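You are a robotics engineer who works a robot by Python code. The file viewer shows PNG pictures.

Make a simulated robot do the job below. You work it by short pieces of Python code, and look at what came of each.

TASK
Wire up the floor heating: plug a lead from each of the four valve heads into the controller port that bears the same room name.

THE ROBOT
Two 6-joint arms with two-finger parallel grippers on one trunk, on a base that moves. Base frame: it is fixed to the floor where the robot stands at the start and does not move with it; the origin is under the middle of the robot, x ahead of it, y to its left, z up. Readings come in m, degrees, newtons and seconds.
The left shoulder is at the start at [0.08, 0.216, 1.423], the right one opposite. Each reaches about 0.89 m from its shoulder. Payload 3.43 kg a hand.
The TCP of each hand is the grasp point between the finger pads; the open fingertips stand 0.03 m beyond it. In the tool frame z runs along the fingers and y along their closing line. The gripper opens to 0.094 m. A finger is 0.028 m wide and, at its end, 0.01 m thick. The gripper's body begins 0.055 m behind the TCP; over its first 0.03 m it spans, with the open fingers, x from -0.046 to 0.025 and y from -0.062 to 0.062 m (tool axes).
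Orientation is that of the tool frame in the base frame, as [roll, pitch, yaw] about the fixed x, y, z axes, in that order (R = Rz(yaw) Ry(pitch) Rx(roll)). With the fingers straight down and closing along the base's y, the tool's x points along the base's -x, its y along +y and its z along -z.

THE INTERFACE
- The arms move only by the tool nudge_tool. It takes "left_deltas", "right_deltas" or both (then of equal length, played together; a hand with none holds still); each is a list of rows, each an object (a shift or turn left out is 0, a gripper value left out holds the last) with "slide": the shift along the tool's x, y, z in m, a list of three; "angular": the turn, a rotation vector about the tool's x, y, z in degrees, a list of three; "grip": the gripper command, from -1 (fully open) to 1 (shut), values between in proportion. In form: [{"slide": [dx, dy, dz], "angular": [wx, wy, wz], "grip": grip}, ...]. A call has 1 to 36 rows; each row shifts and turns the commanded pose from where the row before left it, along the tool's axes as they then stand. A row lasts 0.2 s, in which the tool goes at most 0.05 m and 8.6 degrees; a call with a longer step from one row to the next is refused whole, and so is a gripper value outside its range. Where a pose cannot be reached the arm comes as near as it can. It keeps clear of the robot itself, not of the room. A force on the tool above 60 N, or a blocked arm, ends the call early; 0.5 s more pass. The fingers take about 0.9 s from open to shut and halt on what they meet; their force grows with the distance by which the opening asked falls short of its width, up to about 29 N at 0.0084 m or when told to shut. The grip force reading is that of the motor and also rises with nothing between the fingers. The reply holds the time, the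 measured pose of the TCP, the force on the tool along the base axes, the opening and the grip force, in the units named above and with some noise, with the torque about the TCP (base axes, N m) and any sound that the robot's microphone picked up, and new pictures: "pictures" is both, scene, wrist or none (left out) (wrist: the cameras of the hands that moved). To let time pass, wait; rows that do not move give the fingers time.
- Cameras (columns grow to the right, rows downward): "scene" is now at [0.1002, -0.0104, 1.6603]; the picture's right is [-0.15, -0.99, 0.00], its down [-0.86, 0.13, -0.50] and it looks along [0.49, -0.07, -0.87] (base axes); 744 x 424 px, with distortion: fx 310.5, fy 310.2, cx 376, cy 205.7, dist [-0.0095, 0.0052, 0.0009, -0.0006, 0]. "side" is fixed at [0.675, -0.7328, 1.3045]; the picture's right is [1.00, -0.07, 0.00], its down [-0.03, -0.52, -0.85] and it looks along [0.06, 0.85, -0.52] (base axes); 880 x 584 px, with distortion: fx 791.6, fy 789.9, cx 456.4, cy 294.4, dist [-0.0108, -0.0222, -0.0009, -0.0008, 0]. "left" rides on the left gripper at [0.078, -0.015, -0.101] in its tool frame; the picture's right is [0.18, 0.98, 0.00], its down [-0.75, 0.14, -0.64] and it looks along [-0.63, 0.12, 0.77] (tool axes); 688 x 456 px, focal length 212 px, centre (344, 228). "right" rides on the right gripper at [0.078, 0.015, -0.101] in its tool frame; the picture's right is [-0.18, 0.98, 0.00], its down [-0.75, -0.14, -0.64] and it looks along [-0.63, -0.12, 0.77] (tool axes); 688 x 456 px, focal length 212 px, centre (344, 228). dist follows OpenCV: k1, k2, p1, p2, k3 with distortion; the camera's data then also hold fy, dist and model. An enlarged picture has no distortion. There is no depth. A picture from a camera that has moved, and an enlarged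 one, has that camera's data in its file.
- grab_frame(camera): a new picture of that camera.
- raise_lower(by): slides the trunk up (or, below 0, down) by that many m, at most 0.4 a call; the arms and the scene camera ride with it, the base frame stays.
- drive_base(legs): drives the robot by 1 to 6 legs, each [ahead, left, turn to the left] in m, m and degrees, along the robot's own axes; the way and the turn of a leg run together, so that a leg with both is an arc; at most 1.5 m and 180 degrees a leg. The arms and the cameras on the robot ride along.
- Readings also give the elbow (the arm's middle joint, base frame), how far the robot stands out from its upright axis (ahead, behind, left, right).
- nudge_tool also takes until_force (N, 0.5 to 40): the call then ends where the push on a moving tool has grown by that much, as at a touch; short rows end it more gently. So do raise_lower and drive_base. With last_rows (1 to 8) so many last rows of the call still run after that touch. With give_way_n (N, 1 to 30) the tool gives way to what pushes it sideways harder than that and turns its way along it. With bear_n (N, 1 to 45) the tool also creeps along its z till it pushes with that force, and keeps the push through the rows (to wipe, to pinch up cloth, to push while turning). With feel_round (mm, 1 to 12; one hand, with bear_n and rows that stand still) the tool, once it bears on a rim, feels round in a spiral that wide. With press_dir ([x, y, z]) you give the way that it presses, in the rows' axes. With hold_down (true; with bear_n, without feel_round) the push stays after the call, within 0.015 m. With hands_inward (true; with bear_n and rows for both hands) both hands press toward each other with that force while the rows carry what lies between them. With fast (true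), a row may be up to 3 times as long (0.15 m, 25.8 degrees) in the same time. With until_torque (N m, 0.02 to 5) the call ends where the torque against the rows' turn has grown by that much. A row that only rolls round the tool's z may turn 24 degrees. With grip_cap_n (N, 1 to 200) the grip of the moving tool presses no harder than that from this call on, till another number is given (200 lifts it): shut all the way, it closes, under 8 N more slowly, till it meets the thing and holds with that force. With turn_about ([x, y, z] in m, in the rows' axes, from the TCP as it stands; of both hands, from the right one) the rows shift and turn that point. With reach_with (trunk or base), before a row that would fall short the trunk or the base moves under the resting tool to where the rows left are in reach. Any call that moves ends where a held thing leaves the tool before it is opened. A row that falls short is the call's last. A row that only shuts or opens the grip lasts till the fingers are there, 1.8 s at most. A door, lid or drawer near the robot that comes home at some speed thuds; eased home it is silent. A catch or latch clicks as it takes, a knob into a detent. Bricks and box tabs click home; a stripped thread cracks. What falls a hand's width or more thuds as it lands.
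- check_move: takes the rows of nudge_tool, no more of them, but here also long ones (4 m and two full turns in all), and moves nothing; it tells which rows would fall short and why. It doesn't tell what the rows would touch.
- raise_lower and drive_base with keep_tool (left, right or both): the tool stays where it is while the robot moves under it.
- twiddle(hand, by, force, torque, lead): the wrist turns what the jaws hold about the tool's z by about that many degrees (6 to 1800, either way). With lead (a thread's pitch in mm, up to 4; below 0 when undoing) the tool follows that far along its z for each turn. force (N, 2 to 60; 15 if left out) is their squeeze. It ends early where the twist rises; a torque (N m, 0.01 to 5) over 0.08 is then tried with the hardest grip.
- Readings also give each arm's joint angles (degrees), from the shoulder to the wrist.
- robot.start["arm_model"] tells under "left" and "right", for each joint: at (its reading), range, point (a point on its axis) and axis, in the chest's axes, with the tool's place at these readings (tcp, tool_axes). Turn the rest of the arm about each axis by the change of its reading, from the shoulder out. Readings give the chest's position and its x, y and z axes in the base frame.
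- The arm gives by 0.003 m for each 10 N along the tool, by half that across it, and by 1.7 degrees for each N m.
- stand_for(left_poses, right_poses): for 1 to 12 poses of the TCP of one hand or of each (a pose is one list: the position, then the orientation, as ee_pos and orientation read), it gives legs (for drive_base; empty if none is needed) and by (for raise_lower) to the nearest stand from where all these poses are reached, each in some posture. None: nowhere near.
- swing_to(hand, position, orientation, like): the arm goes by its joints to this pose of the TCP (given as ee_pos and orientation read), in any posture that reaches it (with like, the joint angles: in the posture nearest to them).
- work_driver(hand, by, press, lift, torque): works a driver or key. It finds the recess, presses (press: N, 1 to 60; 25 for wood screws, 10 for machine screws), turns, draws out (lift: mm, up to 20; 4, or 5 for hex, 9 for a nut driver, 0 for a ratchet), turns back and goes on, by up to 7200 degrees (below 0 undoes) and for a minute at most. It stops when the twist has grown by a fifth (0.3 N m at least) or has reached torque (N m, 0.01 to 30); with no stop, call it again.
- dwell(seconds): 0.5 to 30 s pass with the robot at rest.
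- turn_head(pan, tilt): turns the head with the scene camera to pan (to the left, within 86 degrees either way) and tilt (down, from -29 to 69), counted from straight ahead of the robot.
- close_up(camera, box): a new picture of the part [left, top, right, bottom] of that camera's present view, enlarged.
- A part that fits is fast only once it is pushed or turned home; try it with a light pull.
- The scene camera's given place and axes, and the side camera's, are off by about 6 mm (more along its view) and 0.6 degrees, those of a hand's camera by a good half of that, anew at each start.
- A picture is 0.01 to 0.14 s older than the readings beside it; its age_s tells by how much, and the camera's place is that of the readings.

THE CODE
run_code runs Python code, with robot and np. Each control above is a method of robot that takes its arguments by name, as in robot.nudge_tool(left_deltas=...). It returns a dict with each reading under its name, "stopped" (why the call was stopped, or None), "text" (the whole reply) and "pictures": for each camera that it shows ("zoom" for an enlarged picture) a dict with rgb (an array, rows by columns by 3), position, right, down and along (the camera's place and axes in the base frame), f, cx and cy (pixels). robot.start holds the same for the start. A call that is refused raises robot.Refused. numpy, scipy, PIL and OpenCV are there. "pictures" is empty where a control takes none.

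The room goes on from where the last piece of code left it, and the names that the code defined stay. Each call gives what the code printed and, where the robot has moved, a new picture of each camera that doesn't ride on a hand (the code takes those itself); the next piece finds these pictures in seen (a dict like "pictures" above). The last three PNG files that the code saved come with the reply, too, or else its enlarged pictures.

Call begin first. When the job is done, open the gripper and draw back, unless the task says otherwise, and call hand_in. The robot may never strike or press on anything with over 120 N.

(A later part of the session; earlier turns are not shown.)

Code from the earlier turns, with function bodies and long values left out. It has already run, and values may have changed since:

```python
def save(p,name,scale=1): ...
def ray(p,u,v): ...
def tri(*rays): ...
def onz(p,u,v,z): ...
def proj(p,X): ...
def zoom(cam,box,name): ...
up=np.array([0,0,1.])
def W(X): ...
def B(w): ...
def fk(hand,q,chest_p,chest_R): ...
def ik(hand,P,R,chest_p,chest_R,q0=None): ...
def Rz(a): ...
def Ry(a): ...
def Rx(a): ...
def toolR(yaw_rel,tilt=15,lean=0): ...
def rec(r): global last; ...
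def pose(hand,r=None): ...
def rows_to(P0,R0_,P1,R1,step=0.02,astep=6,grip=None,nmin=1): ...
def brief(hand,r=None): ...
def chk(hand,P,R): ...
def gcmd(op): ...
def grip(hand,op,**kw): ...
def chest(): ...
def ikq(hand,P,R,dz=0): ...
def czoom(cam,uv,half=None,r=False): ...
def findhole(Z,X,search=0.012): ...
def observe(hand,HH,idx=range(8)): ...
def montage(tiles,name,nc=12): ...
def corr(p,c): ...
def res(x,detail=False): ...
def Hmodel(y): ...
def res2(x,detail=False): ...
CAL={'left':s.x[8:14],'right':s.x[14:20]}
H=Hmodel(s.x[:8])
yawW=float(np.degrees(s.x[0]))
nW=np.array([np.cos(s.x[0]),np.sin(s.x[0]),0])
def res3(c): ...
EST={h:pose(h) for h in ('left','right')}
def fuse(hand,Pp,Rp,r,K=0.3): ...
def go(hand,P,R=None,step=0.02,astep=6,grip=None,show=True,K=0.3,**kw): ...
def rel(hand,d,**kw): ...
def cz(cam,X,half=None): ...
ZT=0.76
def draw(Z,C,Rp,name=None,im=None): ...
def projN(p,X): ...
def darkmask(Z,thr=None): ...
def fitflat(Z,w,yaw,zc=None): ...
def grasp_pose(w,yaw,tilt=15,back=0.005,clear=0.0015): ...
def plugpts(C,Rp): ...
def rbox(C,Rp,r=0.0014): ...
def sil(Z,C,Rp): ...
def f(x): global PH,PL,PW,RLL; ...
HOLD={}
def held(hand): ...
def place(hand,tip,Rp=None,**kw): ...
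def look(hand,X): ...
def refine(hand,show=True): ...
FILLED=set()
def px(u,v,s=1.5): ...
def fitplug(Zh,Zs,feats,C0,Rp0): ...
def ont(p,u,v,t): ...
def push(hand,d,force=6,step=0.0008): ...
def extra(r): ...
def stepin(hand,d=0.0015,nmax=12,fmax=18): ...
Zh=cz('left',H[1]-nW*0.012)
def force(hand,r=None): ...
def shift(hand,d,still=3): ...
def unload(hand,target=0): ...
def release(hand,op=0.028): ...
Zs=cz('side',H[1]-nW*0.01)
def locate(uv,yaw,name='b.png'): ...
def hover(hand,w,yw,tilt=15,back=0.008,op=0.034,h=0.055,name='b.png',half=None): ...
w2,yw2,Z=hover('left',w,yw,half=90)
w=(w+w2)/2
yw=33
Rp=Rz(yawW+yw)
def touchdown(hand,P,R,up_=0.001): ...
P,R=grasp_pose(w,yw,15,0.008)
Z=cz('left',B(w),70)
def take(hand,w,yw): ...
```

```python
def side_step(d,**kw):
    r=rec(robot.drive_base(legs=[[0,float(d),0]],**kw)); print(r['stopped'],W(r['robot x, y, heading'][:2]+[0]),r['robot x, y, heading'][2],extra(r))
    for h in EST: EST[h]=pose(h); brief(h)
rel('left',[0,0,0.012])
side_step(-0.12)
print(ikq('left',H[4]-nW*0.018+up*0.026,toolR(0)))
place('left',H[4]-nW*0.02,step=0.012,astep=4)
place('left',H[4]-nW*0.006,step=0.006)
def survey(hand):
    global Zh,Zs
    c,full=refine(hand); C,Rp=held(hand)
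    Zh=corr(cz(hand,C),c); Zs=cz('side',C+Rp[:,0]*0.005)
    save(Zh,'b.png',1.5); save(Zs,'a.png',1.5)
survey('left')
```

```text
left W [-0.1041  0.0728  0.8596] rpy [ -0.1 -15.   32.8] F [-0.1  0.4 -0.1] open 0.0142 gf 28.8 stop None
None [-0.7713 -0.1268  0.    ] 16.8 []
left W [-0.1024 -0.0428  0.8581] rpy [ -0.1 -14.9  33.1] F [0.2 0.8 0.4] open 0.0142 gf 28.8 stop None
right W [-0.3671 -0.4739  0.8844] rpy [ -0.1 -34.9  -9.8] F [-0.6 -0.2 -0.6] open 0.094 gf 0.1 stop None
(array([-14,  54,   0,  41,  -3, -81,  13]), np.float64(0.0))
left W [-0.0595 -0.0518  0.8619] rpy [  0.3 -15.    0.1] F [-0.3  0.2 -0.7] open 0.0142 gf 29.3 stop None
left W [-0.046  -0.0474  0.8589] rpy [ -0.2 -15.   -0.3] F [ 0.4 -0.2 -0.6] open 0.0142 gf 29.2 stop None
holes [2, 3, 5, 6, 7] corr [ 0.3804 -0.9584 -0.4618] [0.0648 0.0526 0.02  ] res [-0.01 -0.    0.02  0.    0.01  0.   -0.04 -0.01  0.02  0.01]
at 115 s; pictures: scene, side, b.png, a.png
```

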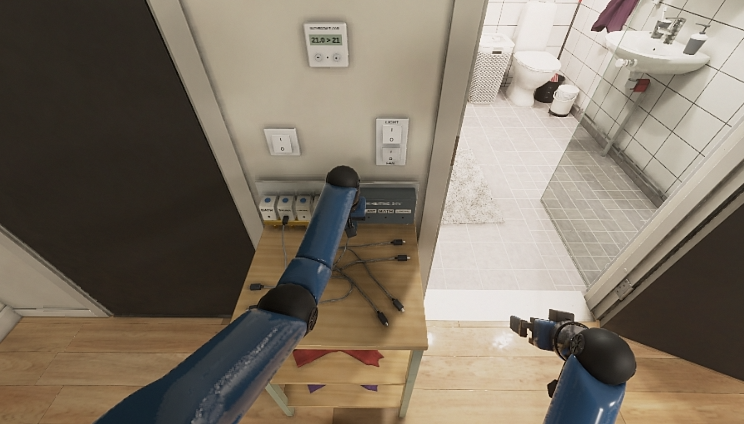

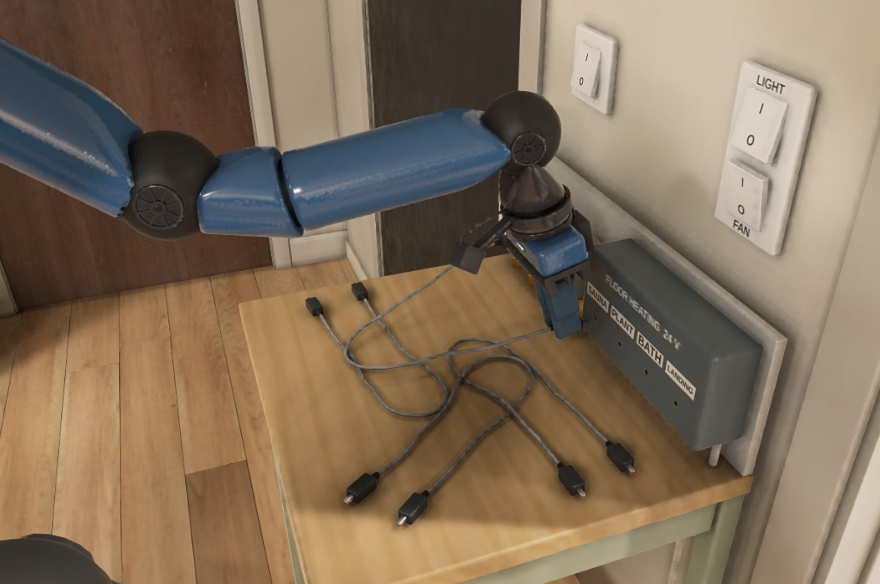

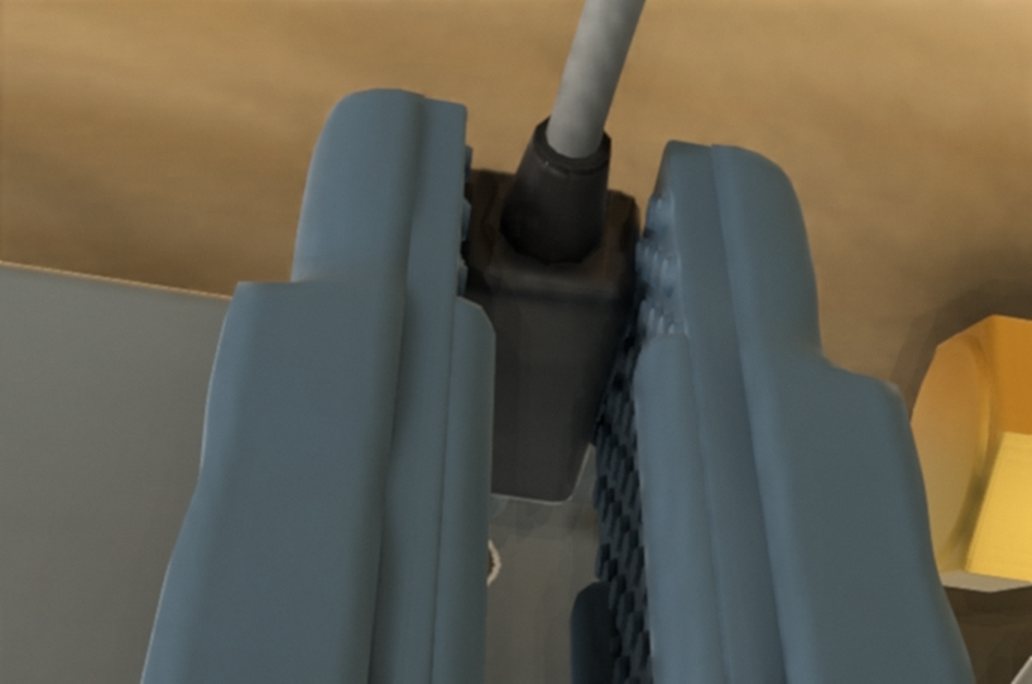

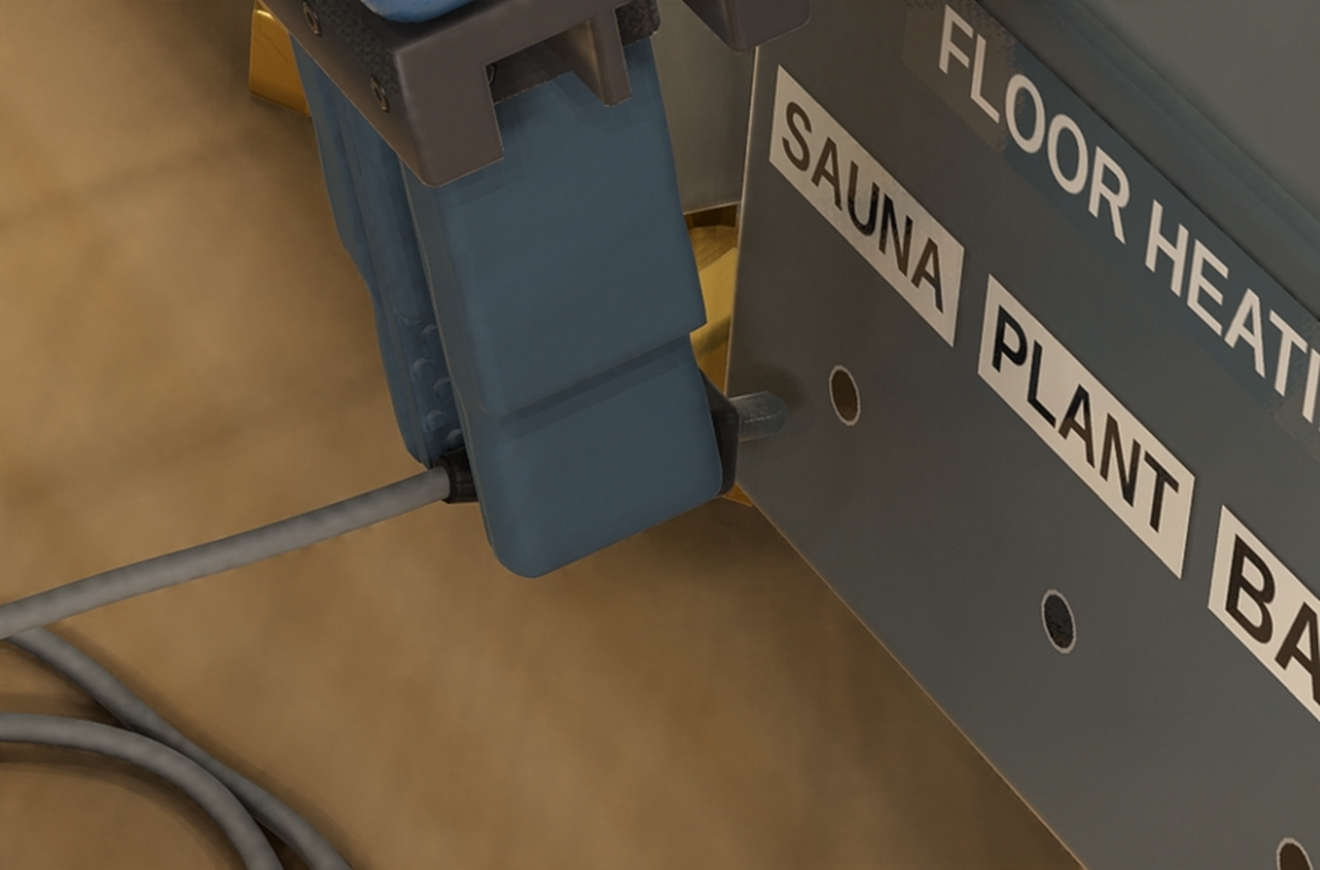

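```python
REL=(-0.0213,0,0);TIP=(0.0245,0,0)
def measure(hand,i,h_rel,h_base,s_rel,s_tip,h_tip=None):
    C,Rp=held(hand)
    fe=[(Zh,REL,px(*h_rel)),(Zh,(-.013,0,0),px(*h_base))]
    if s_rel: fe.append((Zs,REL,px(*s_rel)))
    if s_tip: fe.append((Zs,TIP,px(*s_tip)))
    if h_tip: fe.append((Zh,TIP,px(*h_tip)))
    C1_,Rp1,rr,x=fitplug(Zh,Zs,fe,C,Rp); tip=W(C1_+Rp1@TIP)
    print('res',rr,'shift',x[:3]*1000,'pitch,yaw',np.degrees(x[3:]),'tip-hole mm',(tip-W(H[i]))*1000)
    if s_tip: tip=ont(Zs,*px(*s_tip),tip[1]); print('  by side',(tip-W(H[i]))*1000)
    return tip-W(H[i])
def align(hand,off,gap=0.002): rel(hand,[-gap-off[0],-off[1],-off[2]],K=0,step=0.003)
def insert(hand,nmax=22,fmax=19,d=0.0015):
    snap=False; p0=W(pose(hand)[0])[0]
    for k in range(nmax):
        r=shift(hand,[d,0,0]); F=force(hand); snap|='snap' in r['text']
        if -F[0]>fmax or np.abs(F[1:]).max()>8 or r['stopped']: break
        if not snap and -F[0]>14 : break
    print('snap',snap,'went',W(pose(hand)[0])[0]-p0); return snap
off=measure('left',4,(572,142),(551,226),(446,481),(784,411))
align('left',off)
ok=insert('left')
save(cz('side',H[4]-nW*0.015),'a.png')
```

```text
res [-0.03  0.07  0.02 -0.31  0.24 -0.14 -0.09 -0.06] shift [-2.3905 -0.0197 -0.5905] pitch,yaw [ 0.104  -0.3129] tip-hole mm [-8.0175  0.562  -0.8545]
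  by side [-7.9016  0.562  -0.9543]
left W [-0.04   -0.0451  0.8596] rpy [ -0.2 -14.9  -0.2] F [-0.  -0.5 -0.8] open 0.0142 gf 29.2 stop None
   [-0.0383 -0.0468  0.8589] [0.6 0.2 0.4] []
   [-0.0366 -0.0468  0.8591] [-1.1 -2.7 -0.8] []
   [-0.0361 -0.0468  0.8591] [-1.1 -2.3  0.6] []
   [-0.0359 -0.048   0.8597] [-3.4 -2.3  1.6] []
   [-0.0328 -0.047   0.8594] [-5.9 -0.8  0.9] []
   [-0.0337 -0.0479  0.8604] [-5.5 -1.4 -0.2] []
   [-0.034  -0.0478  0.8598] [-8.  -0.1 -0.8] []
   [-0.0335 -0.048   0.8598] [-9.8  1.8  1.7] []
   [-0.0319 -0.0472  0.8606] [-11.9   1.1   1.9] []
   [-0.0279 -0.0472  0.86  ] [-7.8  1.4  0.1] ['heard: snap']
   [-0.0275 -0.0472  0.8599] [-11.2  -0.5   1.2] []
   [-0.0274 -0.0472  0.86  ] [-14.9  -0.7   3. ] []
   [-0.0266 -0.0481  0.8597] [-16.3   0.1   2.7] []
   [-0.0265 -0.0482  0.8598] [-19.    0.5   3.6] []
snap True went 0.013485223608890366
at 131 s; pictures: scene, side, a.png
```

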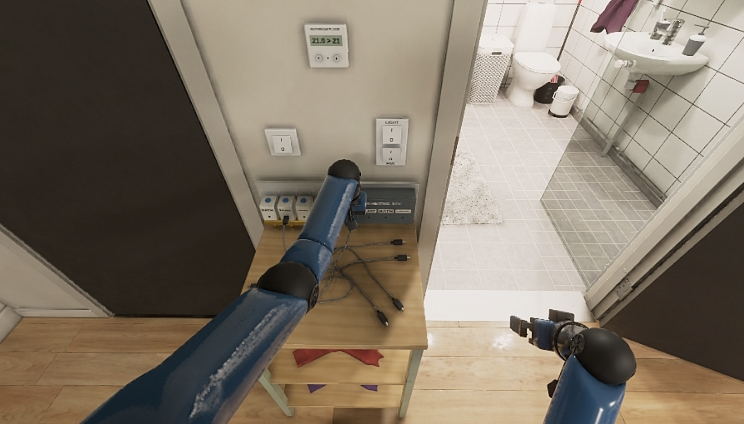

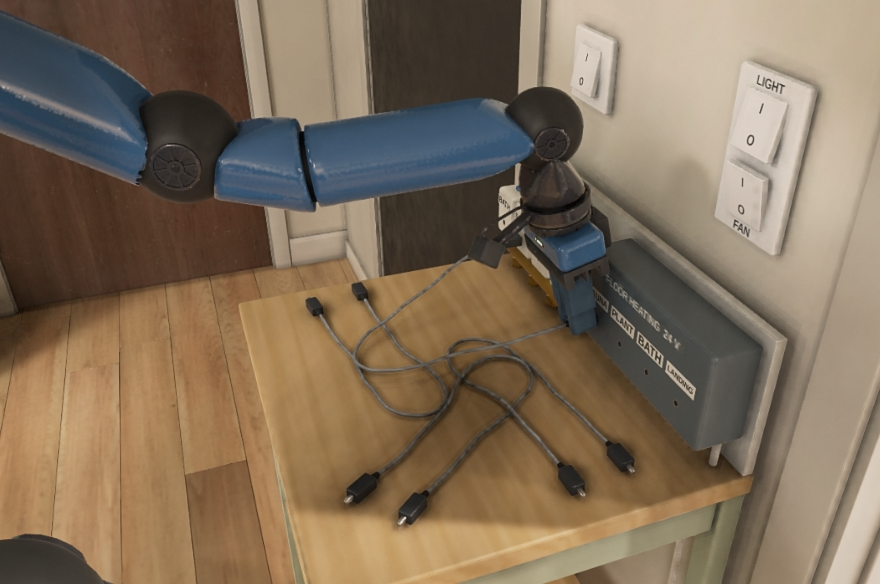

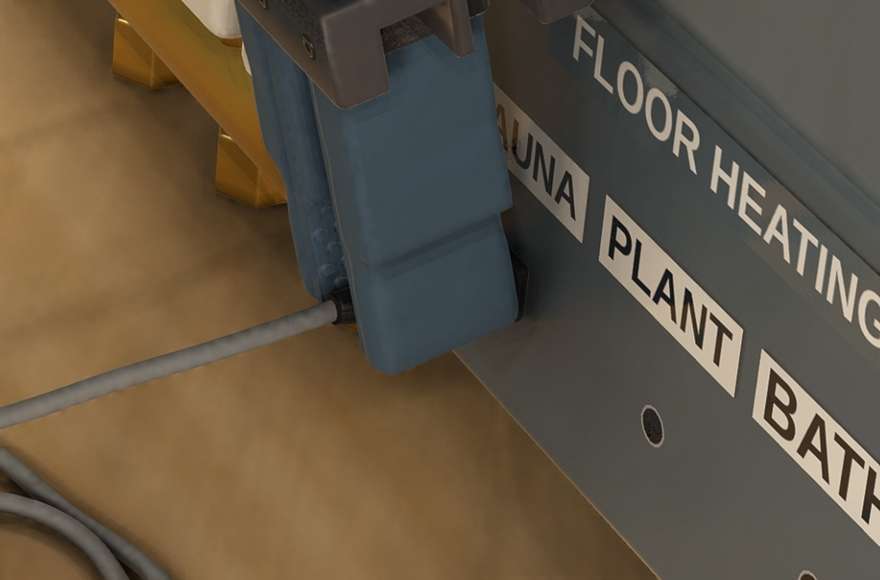

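```python
def finish(hand,i):
    for k in range(8):
        F=force(hand)
        if F[0]>2.0: break
        shift(hand,[np.clip((F[0]-3)*0.0003,-0.004,-0.0005),0,0])
    shift(hand,[force(hand)[0]*0.0003,0,0])
    release(hand); FILLED.add(i)
    save(cz('side',H[i]-nW*0.015),'a.png')
finish('left',4)
go('left',B([-0.24,0.22,0.93]),toolR(0,30))
zoom('side',[280,220,720,540],'b.png'); zoom('scene',[230,190,450,350],'c.png');
```

```text
[-0.0267 -0.0481  0.8596] [-11.9  -0.3   0.2] []
   [-0.027  -0.048   0.8593] [-0.5 -0.9 -1.6] []
   [-0.027  -0.048   0.8592] [ 1.9  0.3 -1. ] []
   [-0.027  -0.0481  0.8592] [ 3.2  0.3 -1.2] []
   [-0.027  -0.0481  0.8592] [0.2 0.9 0.7] []
left W [-0.0266 -0.0482  0.8601] rpy [ -0.2 -14.9  -0.3] F [ 0.4 -0.2  0.2] open 0.0279 gf 0.1 stop None
left W [-0.0361 -0.0471  0.8823] rpy [ -0.2 -14.9  -0.3] F [-0.7 -0.2  0.2] open 0.0279 gf 0.1 stop None
left W [-0.076  -0.0463  0.9028] rpy [ -0.2 -15.   -0.3] F [0.9 0.  0.3] open 0.0279 gf 0.0 stop None
left W [-0.2411  0.2204  0.9307] rpy [  0.  -30.2  -0. ] F [ 0.4 -0.4  0.4] open 0.0279 gf 0.2 stop None
at 144 s; pictures: scene, side, a.png, b.png, c.png
```

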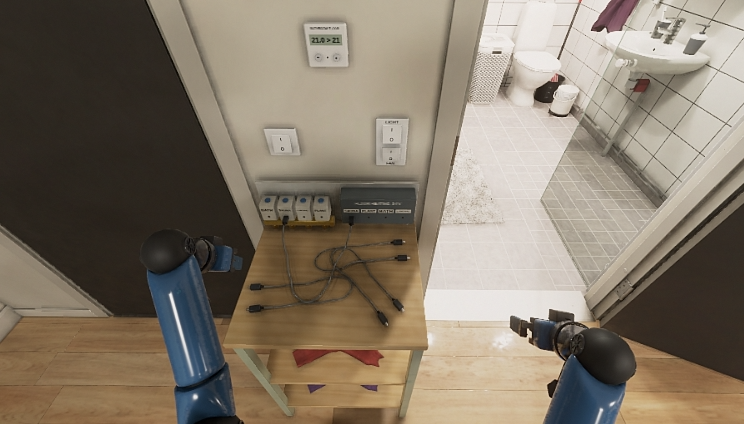

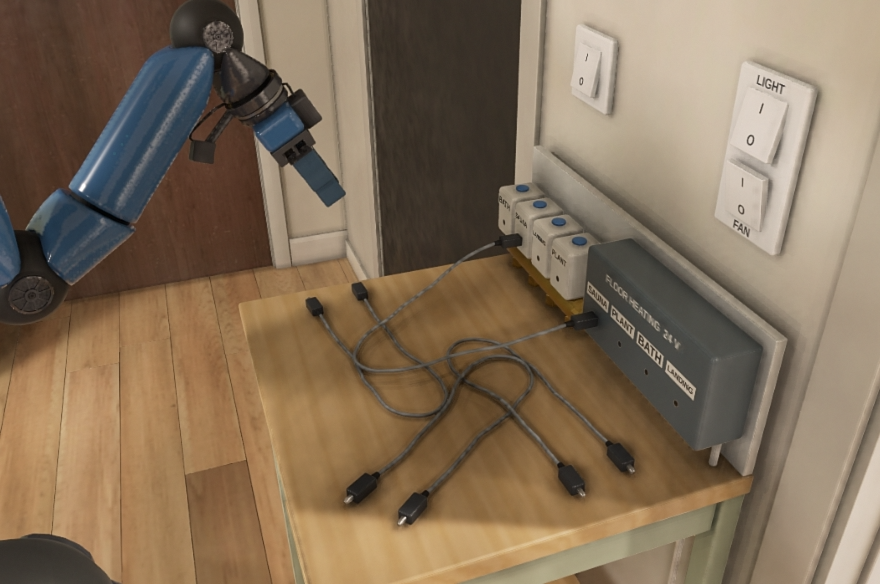

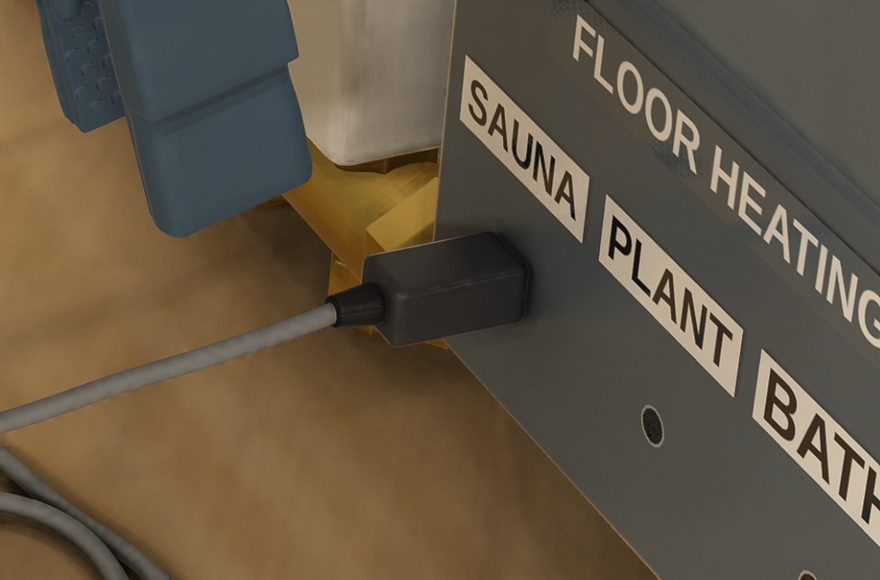

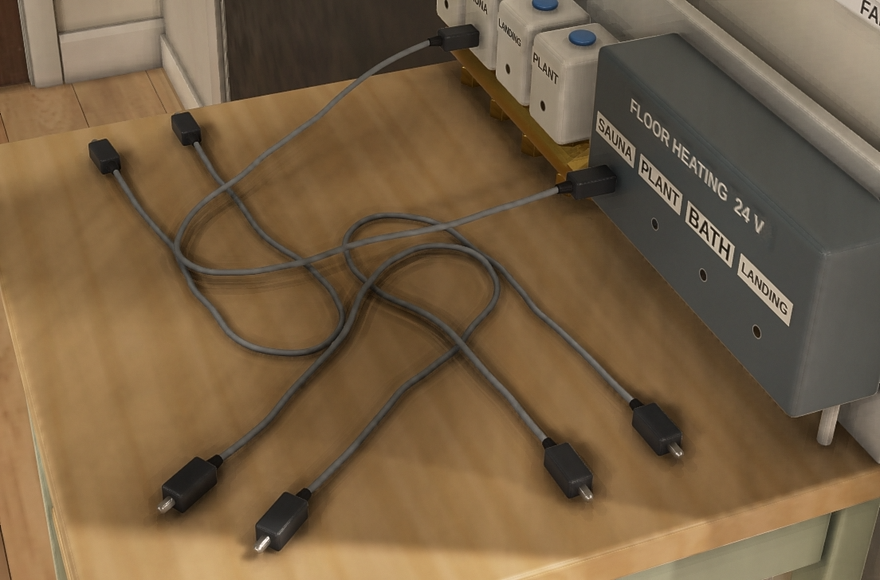

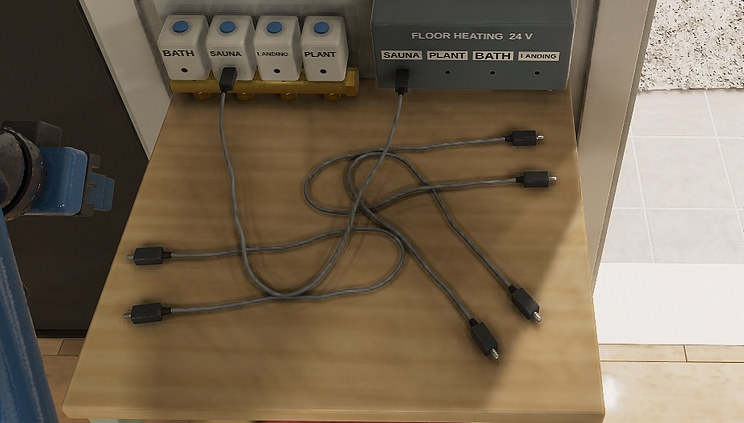

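```python
wA1,yA1=locate((620,457),-80,'a.png'); wA2,yA2=locate((570,479),-88,'b.png')
Z=zoom('side',[440,330,680,510],'c.png'); Z=corr(Z,CAL['side'])
def body_pts(P,R):
    a=[[x,y,z] for x in(-.025,.025) for y in(-.053,.053) for z in np.linspace(-.11,-.055,6)]+[[-.05,y,z] for y in(-.028,.028) for z in np.linspace(-.12,-.06,6)]
    return np.array([W(P+R@np.array(p)) for p in a])
def clear(P,R):
    b=body_pts(P,R); b=b[b[:,2]<0.915]; return round(-b[:,0].max(),4)
for yw_,tl in [(-80,15),(-60,15),(-60,25),(-50,15),(-50,20)]:
    fw=Rz(yA1)[:,0]
    for nm,wp in (('plug',wA1),('cable',wA1-fw*0.04),('plug out',wA1+[-0.02,0.01,0])):
        P,R=grasp_pose(wp,yw_,tl,0.008 if 'plug' in nm else 0)
        print(yw_,tl,nm,clear(P,R),ikq('right',P,R),ikq('left',P,R,-0.05))
```

```text
[-0.043  -0.1898  0.7665] -85.61058136871361
[-0.1027 -0.2009  0.7665] -86.7906297268679
-80 15 plug -0.0082 (array([-18,  63,   0,  12, -15, -71, 103]), np.float64(0.143)) (array([-19,  67,   0,  12,  14, -68, -65]), np.float64(0.08))
-80 15 cable -0.0065 (array([-21,  63,   0,  12, -15, -69, 105]), np.float64(0.185)) (array([-17,  67,   0,  12,  14, -72, -68]), np.float64(0.03))
-80 15 plug out 0.0118 (array([-20,  63,   0,  12, -15, -74, 104]), np.float64(0.075)) (array([-19,  61,   0,  25,  13, -79, -64]), np.float64(0.0))
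-60 15 plug -0.0002 (array([-18,  62,   0,  12, -15, -71,  84]), np.float64(0.04)) (array([-20,  64,   0,  18,  10, -71, -43]), np.float64(0.0))
-60 15 cable -0.0011 (array([-21,  62,   0,  12, -15, -69,  86]), np.float64(0.096)) (array([-18,  57,   0,  32,  10, -79, -44]), np.float64(0.0))
-60 15 plug out 0.0198 (array([-20,  55,   0,  27, -15, -80,  83]), np.float64(0.0)) (array([-20,  53,   0,  42,  10, -83, -41]), np.float64(0.0))
-60 25 plug 0.0079 (array([-22,  61,   0,  12, -26, -71,  90]), np.float64(0.034)) (array([-18,  51,   0,  44,  17, -76, -44]), np.float64(0.0))
-60 25 cable 0.007 (array([-24,  61,   0,  12, -26, -69,  92]), np.float64(0.097)) (array([-15,  48,   0,  48,  18, -79, -46]), np.float64(0.0))
-60 25 plug out 0.0279 (array([-23,  54,   0,  28, -25, -80,  88]), np.float64(0.0)) (array([-18,  45,   0,  55,  17, -81, -43]), np.float64(0.0))
-50 15 plug 0.0059 (array([-18,  58,   0,  21, -15, -75,  72]), np.float64(0.0)) (array([-21,  59,   0,  29,   8, -75, -31]), np.float64(0.0))
-50 15 cable 0.0038 (array([-21,  62,   0,  12, -15, -68,  76]), np.float64(0.051)) (array([-18,  55,   0,  37,   8, -80, -33]), np.float64(0.0))
-50 15 plug out 0.0259 (array([-20,  50,   0,  38, -14, -83,  72]), np.float64(0.0)) (array([-21,  51,   0,  46,   7, -83, -30]), np.float64(0.0))
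-50 20 plug 0.011 (array([-20,  54,   0,  28, -19, -77,  74]), np.float64(0.0)) (array([-20,  52,   0,  42,  10, -77, -31]), np.float64(0.0))
-50 20 cable 0.009 (array([-23,  62,   0,  12, -20, -68,  80]), np.float64(0.034)) (array([-17,  50,   0,  47,  11, -80, -34]), np.float64(0.0))
-50 20 plug out 0.031 (array([-21,  48,   0,  41, -19, -83,  74]), np.float64(0.0)) (array([-20,  46,   0,  54,  10, -82, -31]), np.float64(0.0))
at 144 s; pictures: a.png, b.png, c.png
```

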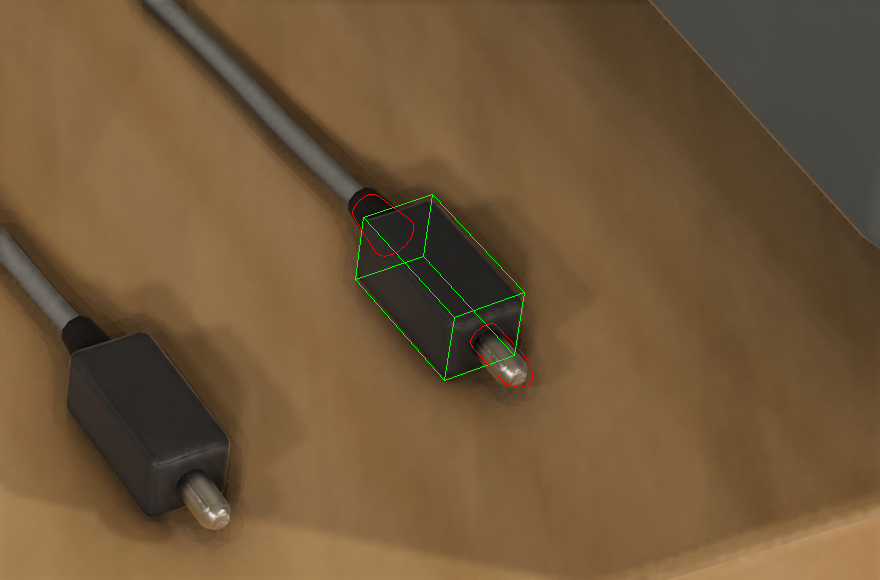

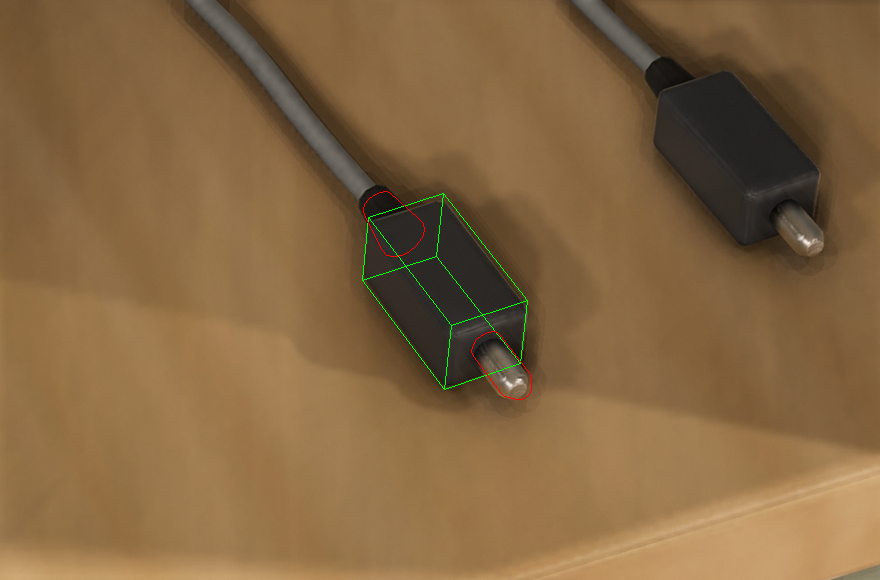

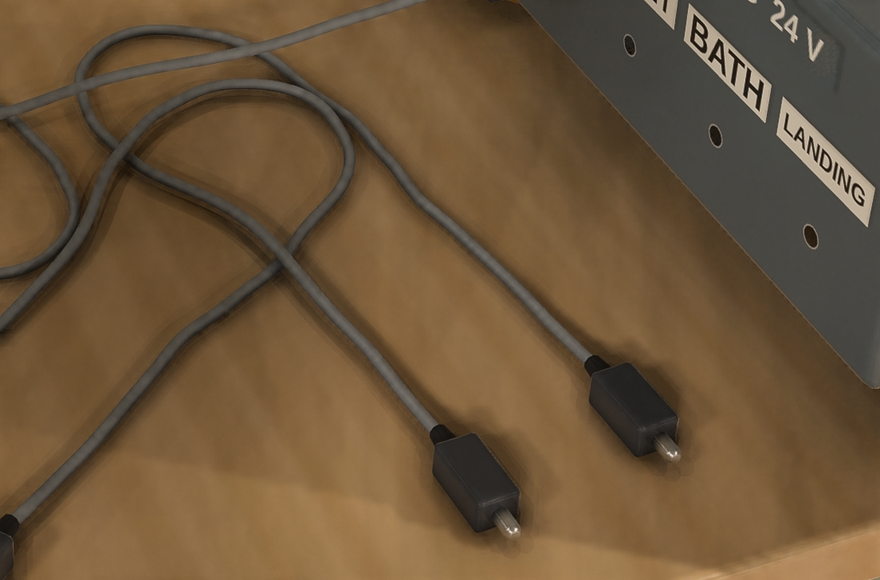

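```python
for uv in [(590,360),(540,310),(490,262),(440,220),(400,175)]: print(W(onz(Z,*uv,0.764)))
def corner_pose(w,yaw,tilt,clear=0.0015):
    R=toolR(yaw,tilt); return B([w[0],w[1],ZT+clear])-R@np.array([0.014,0,0.03]),R
P,R=corner_pose([-0.036,-0.152],0,25); print(W(P),clear(P,R),ikq('left',P,R),ikq('left',P+up*0.1-nW*0.05,R))
go('left',B([-0.15,0.0,0.93]),toolR(0,25),grip=1)
go('left',P+up*0.09-nW*0.04,R)
go('left',P+up*0.025,R,step=0.008,until_force=4)
save(cz('side',B([-0.04,-0.16,0.78]),110),'a.png'); save(cz('left',B([-0.04,-0.16,0.77]),100),'b.png')
```

```text
[-0.043  -0.1638  0.764 ]
[-0.0463 -0.1373  0.764 ]
[-0.0503 -0.1103  0.764 ]
[-0.0559 -0.0848  0.764 ]
[-0.0578 -0.0579  0.764 ]
[-0.036  -0.152   0.7946] 0.016 (array([-24,  51,   0,  34, -11, -62,  26]), np.float64(0.0)) (array([-26,  41,   0,  72, -10, -89,  23]), np.float64(0.0))
left W [-0.1492  0.0012  0.93  ] rpy [  0.3 -25.3   0.3] F [-0.7  0.4 -0.4] open 0.0001 gf 22.8 stop None
left W [-0.0764 -0.1527  0.8833] rpy [  0.1 -25.1   0.2] F [-0.3  0.7  0.3] open 0.0001 gf 22.9 stop None
left W [-0.0387 -0.1531  0.8208] rpy [ -0.  -25.1   0.2] F [ 0.8  0.6 -0.4] open 0.0001 gf 22.7 stop None
at 152 s; pictures: scene, side, a.png, b.png
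```

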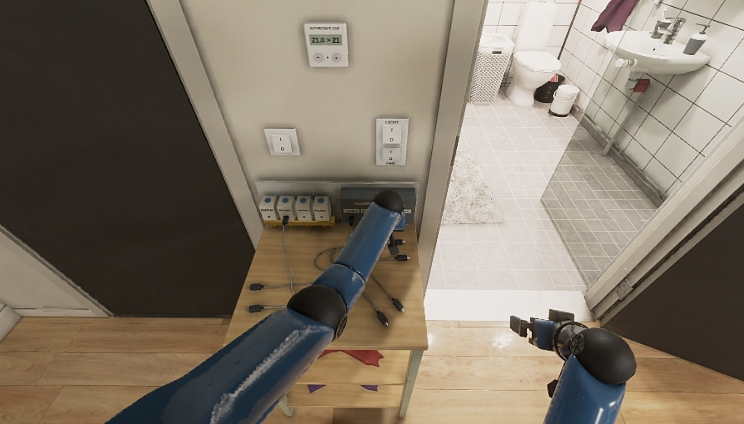

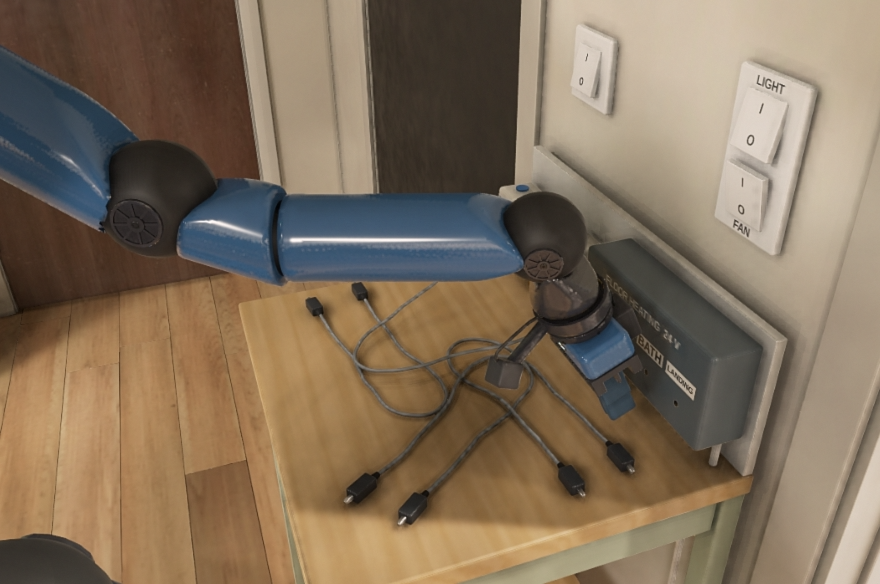

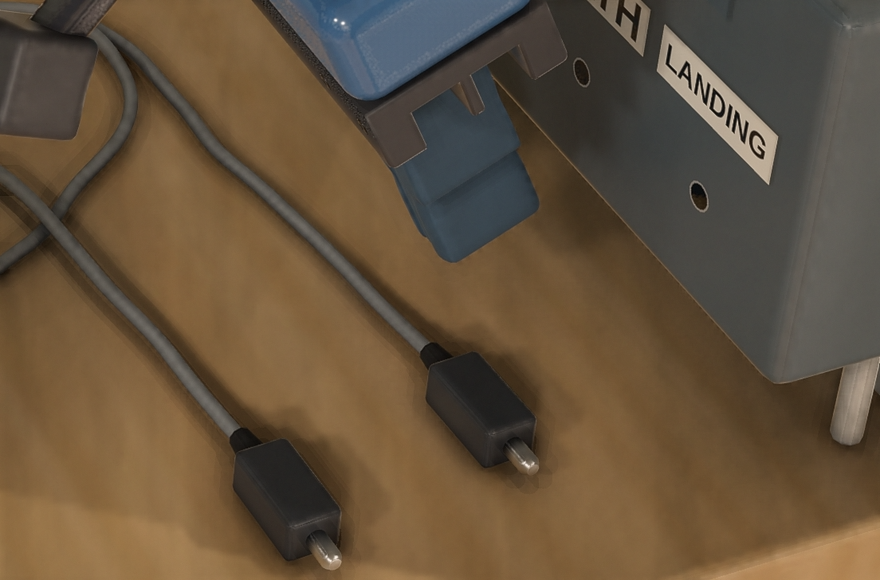

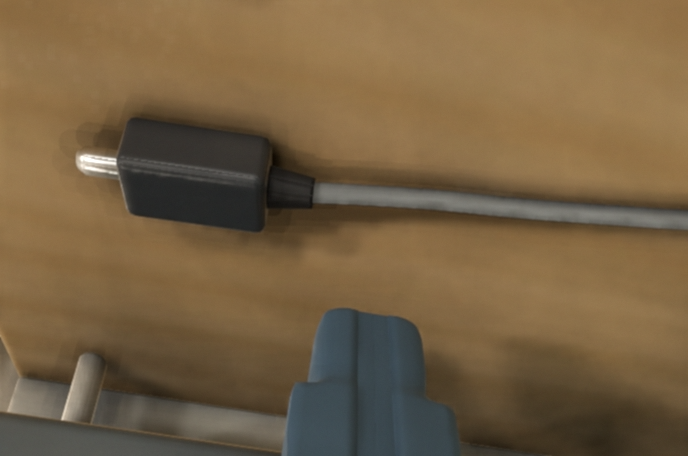

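```python
P,R=corner_pose([-0.0345,-0.159],0,25)
touchdown('left',P,R)
rel('left',[-0.036,0,0],step=0.003)
rel('left',[0.004,0,0.03],step=0.006)
rel('left',[-0.04,0.04,0.06])
sd=corr(robot.grab_frame(camera='side')['pictures']['side'],CAL['side'])
wA1,yA1=locate(proj(sd,B(wA1+[-0.018,0.003,0])),-70,'a.png')
```

```text
left W [-0.0342 -0.1589  0.8012] rpy [ -0.  -25.1   0.2] F [-0.2 -0.7  0.1] open 0.0001 gf 22.6 stop None
touch [-0.0345 -0.1587  0.7936] True
left W [-0.0327 -0.1561  0.7927] rpy [ -0.  -25.1   0.2] F [-0.1 -0.1 -0.2] open 0.0001 gf 22.3 stop None
left W [-0.0699 -0.1578  0.7949] rpy [ -0.  -25.1   0.2] F [-0.3  0.4  0.8] open 0.0001 gf 22.8 stop None
left W [-0.0673 -0.1564  0.8242] rpy [ -0.  -25.1   0.2] F [0.5 0.2 0.4] open 0.0001 gf 22.7 stop None
left W [-0.1064 -0.1167  0.8827] rpy [ -0.  -25.1   0.2] F [-0.2 -0.1 -0.2] open 0.0001 gf 22.5 stop None
[-0.0752 -0.1906  0.7665] -92.59734573805386
at 163 s; pictures: scene, side, a.png
```

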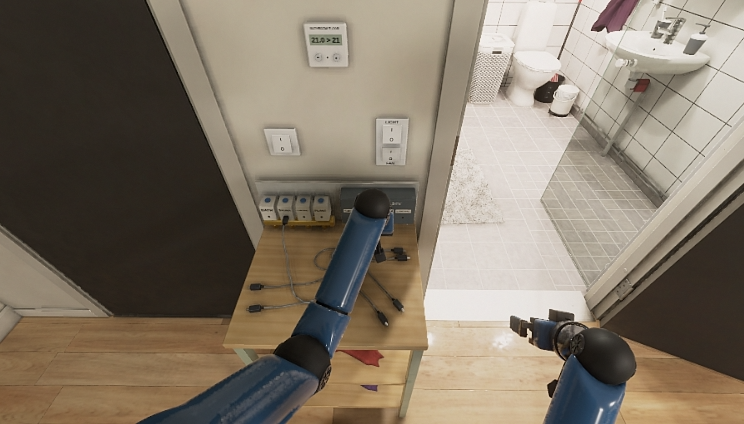

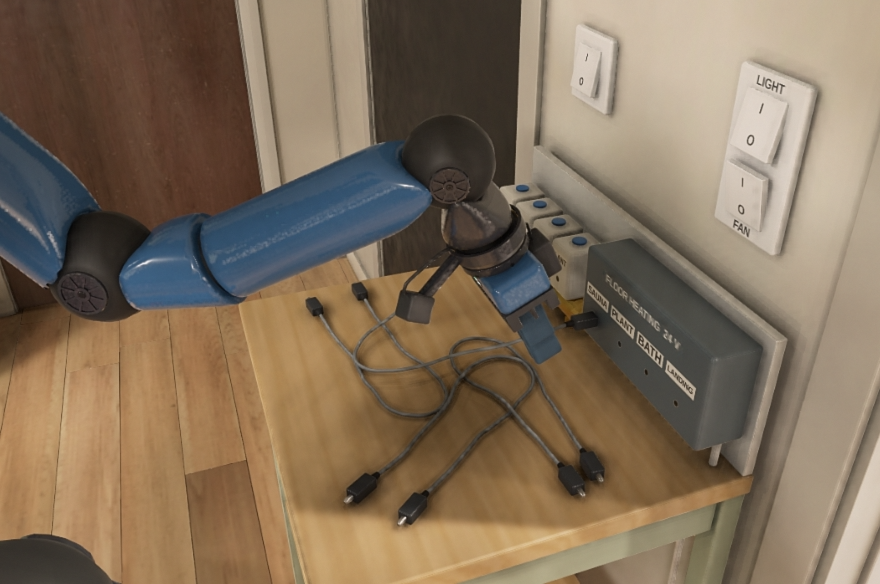

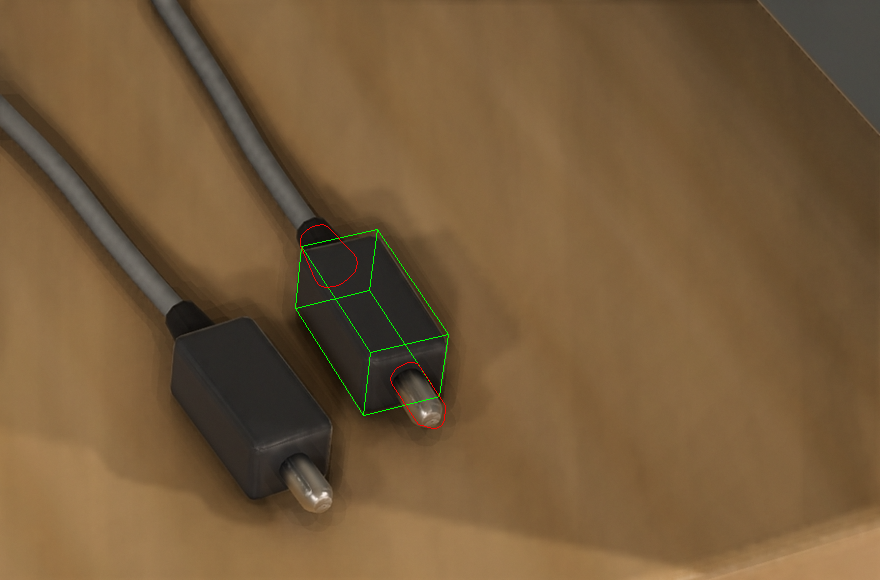

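```python
P,R=grasp_pose(wA1,yA1,15,0.008); print(clear(P,R),ikq('left',P,R),ikq('left',P,R,-0.04))
rel('left',[-0.03,0,0.0],grip=gcmd(0.026))
r=rec(robot.raise_lower(by=-0.04,keep_tool='both')); print(r['chest position'],r['stopped'],extra(r))
for h in EST: EST[h]=pose(h); brief(h)
print(ikq('left',P,R))
go('left',P+up*0.09-nW*0.03,R)
w2,yw2,Z=hover('left',wA1,yA1,op=0.026,h=0.04)
```

```text
0.0191 (array([-20,  62,   0,  12,  15, -67, -78]), np.float64(0.083)) (array([-20,  66,   0,  12,  15, -74, -77]), np.float64(0.017))
left W [-0.1373 -0.1185  0.8841] rpy [  0.1 -25.   -0.3] F [-0.3 -0.4  0.2] open 0.0259 gf 0.1 stop None
[0.1642, -0.3144, 1.2072] None []
left W [-0.1369 -0.1187  0.8845] rpy [  0.1 -25.   -0.3] F [-0.1 -0.4  0.1] open 0.0259 gf 0.0 stop None
right W [-0.3668 -0.4774  0.8843] rpy [ -0.  -35.   -9.8] F [-0.1 -0.5 -0.5] open 0.094 gf 0.0 stop None
(array([-20,  66,   0,  12,  15, -74, -77]), np.float64(0.016))
left W [-0.1027 -0.1758  0.8842] rpy [ -0.1 -15.1 -92.7] F [ 0.  -0.3 -0.4] open 0.0259 gf 0.1 stop None
(array([-19,  66,   0,  12,  15, -74, -77]), np.float64(0.016)) (array([-19,  61,   0,  30,  14, -87, -74]), np.float64(0.0))
left W [-0.0718 -0.1727  0.8306] rpy [  0.  -15.2 -92.4] F [-0.2 -0.8  0.7] open 0.0259 gf 0.1 stop None
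[-0.0744 -0.1898  0.7665] -90.10625697022854
at 171 s; pictures: scene, side, b.png
```

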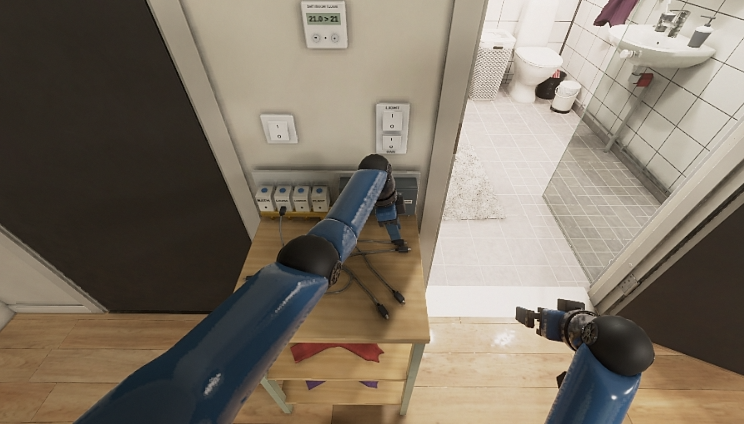

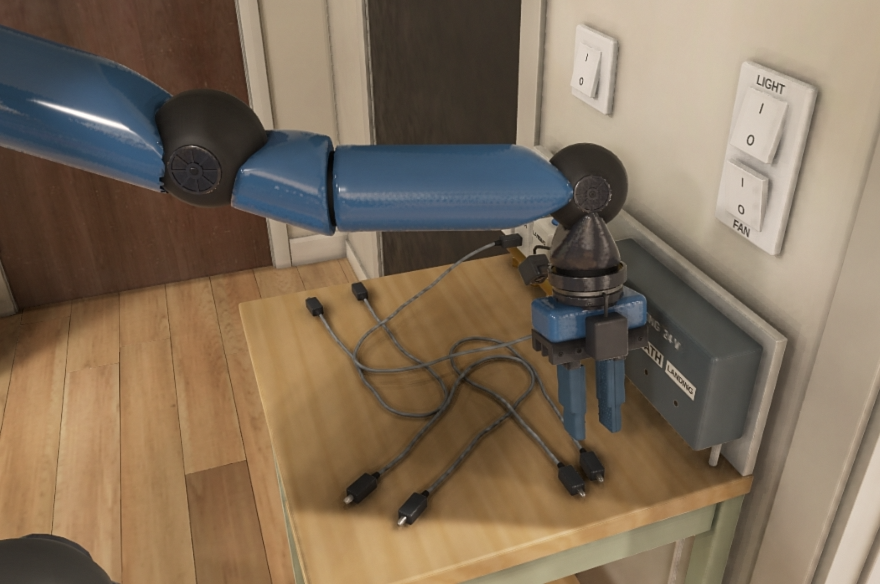

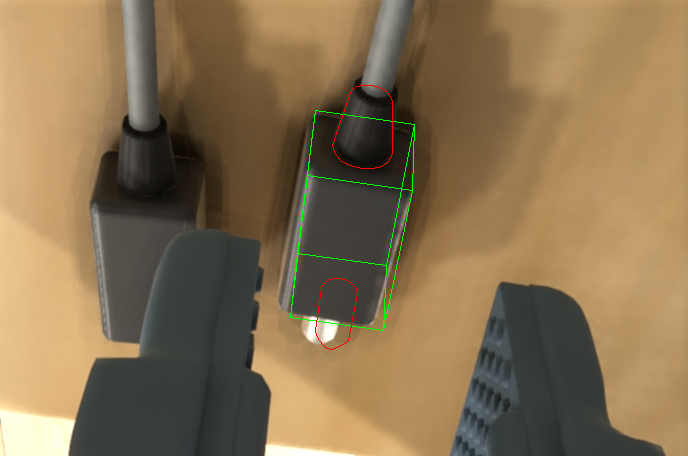

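```python
side_step(-0.07,keep_tool='left')
w,yw=wA1.copy(),-92.5
P,R=grasp_pose(w+[0.0035,0,0],yw,15,0.008); print(ikq('left',P,R))
go('left',P+up*0.02,R,step=0.008)
Z=cz('left',B(w)); draw(Z,B(w),Rz(yawW+yw),'b.png'); save(cz('side',B(w)),'a.png')
```

```text
None [-0.7673 -0.1986  0.    ] 16.5 []
left W [-0.0732 -0.1724  0.8331] rpy [  0.1 -15.2 -92.4] F [ 0.9 -0.5  0.7] open 0.0259 gf 0.1 stop None
right W [-0.3643 -0.5467  0.8819] rpy [  0.1 -34.9  -9.8] F [ 0.8 -0.4  1. ] open 0.094 gf 0.1 stop None
(array([-14,  56,   0,  34,  15, -87, -80]), np.float64(0.0))
left W [-0.0694 -0.1731  0.812 ] rpy [  0.  -15.2 -92.4] F [0.6 0.9 0.7] open 0.0259 gf 0.0 stop None
at 174 s; pictures: scene, side, b.png, a.png
```

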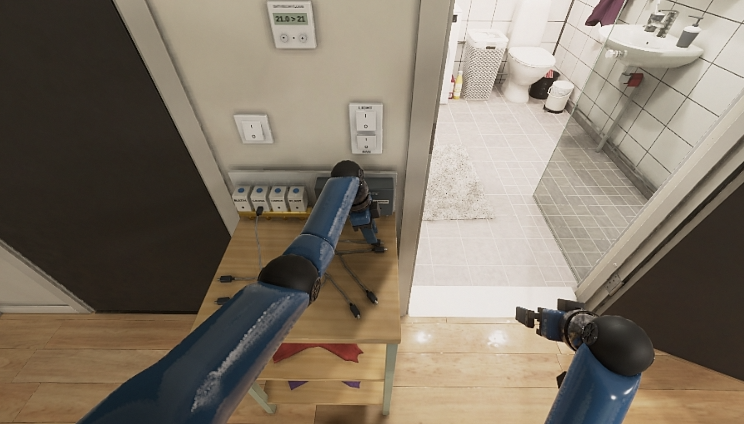

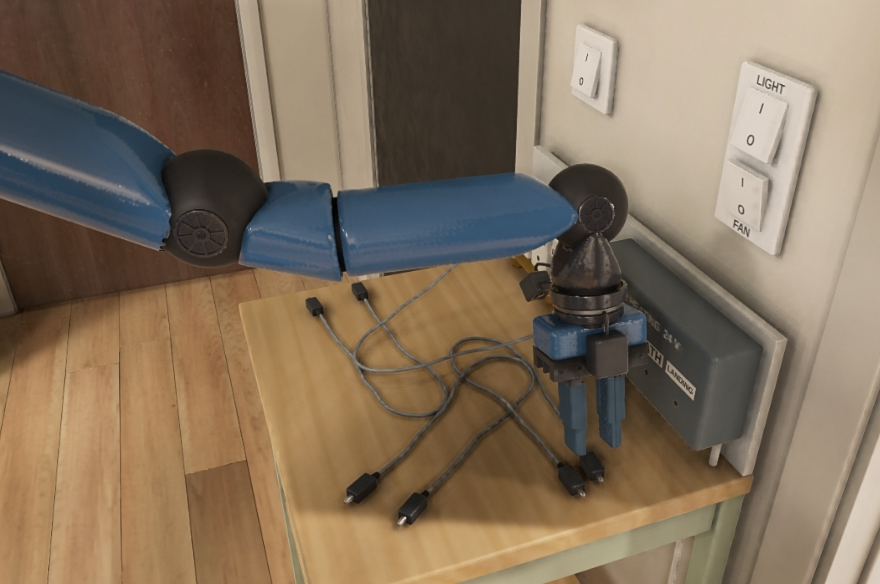

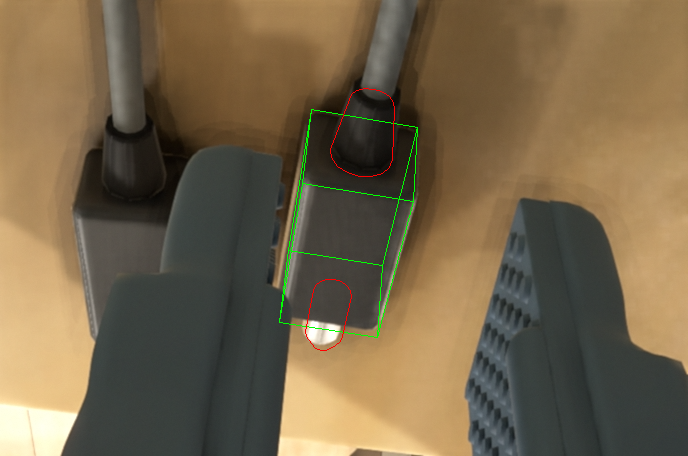

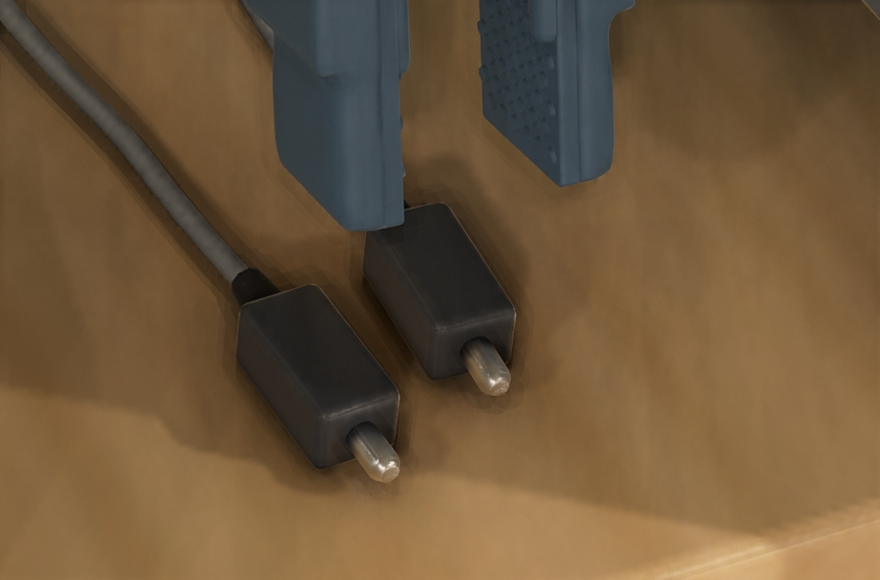

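```python
def touchdown(hand,P,R,up_=0.001):
    r=go(hand,P+up*0.005,R,step=0.003,until_force=3)
    if r['stopped']: print('EARLY TOUCH'); return False
    r=go(hand,P-up*0.006,R,step=0.001,until_force=3,show=False)
    print('touch',W(pose(hand)[0]),bool(r['stopped']))
    EST[hand]=(np.r_[P[:2],EST[hand][0][2]],R)
    rel(hand,[0,0,up_],K=0); return True
P,R=grasp_pose(w+[0.003,0,0],yw,15,0.0075)
touchdown('left',P,R)
Z=cz('left',B(w)); save(Z,'b.png'); save(cz('side',B(w)),'a.png')
```

```text
left W [-0.0712 -0.1764  0.7966] rpy [  0.1 -15.2 -92.4] F [-0.4  0.6 -0.7] open 0.0259 gf 0.0 stop None
touch [-0.0714 -0.1747  0.7934] True
left W [-0.0712 -0.1769  0.7935] rpy [  0.1 -15.2 -92.4] F [ 0.5 -0.1  0.4] open 0.026 gf 0.1 stop None
at 179 s; pictures: scene, side, b.png, a.png
```

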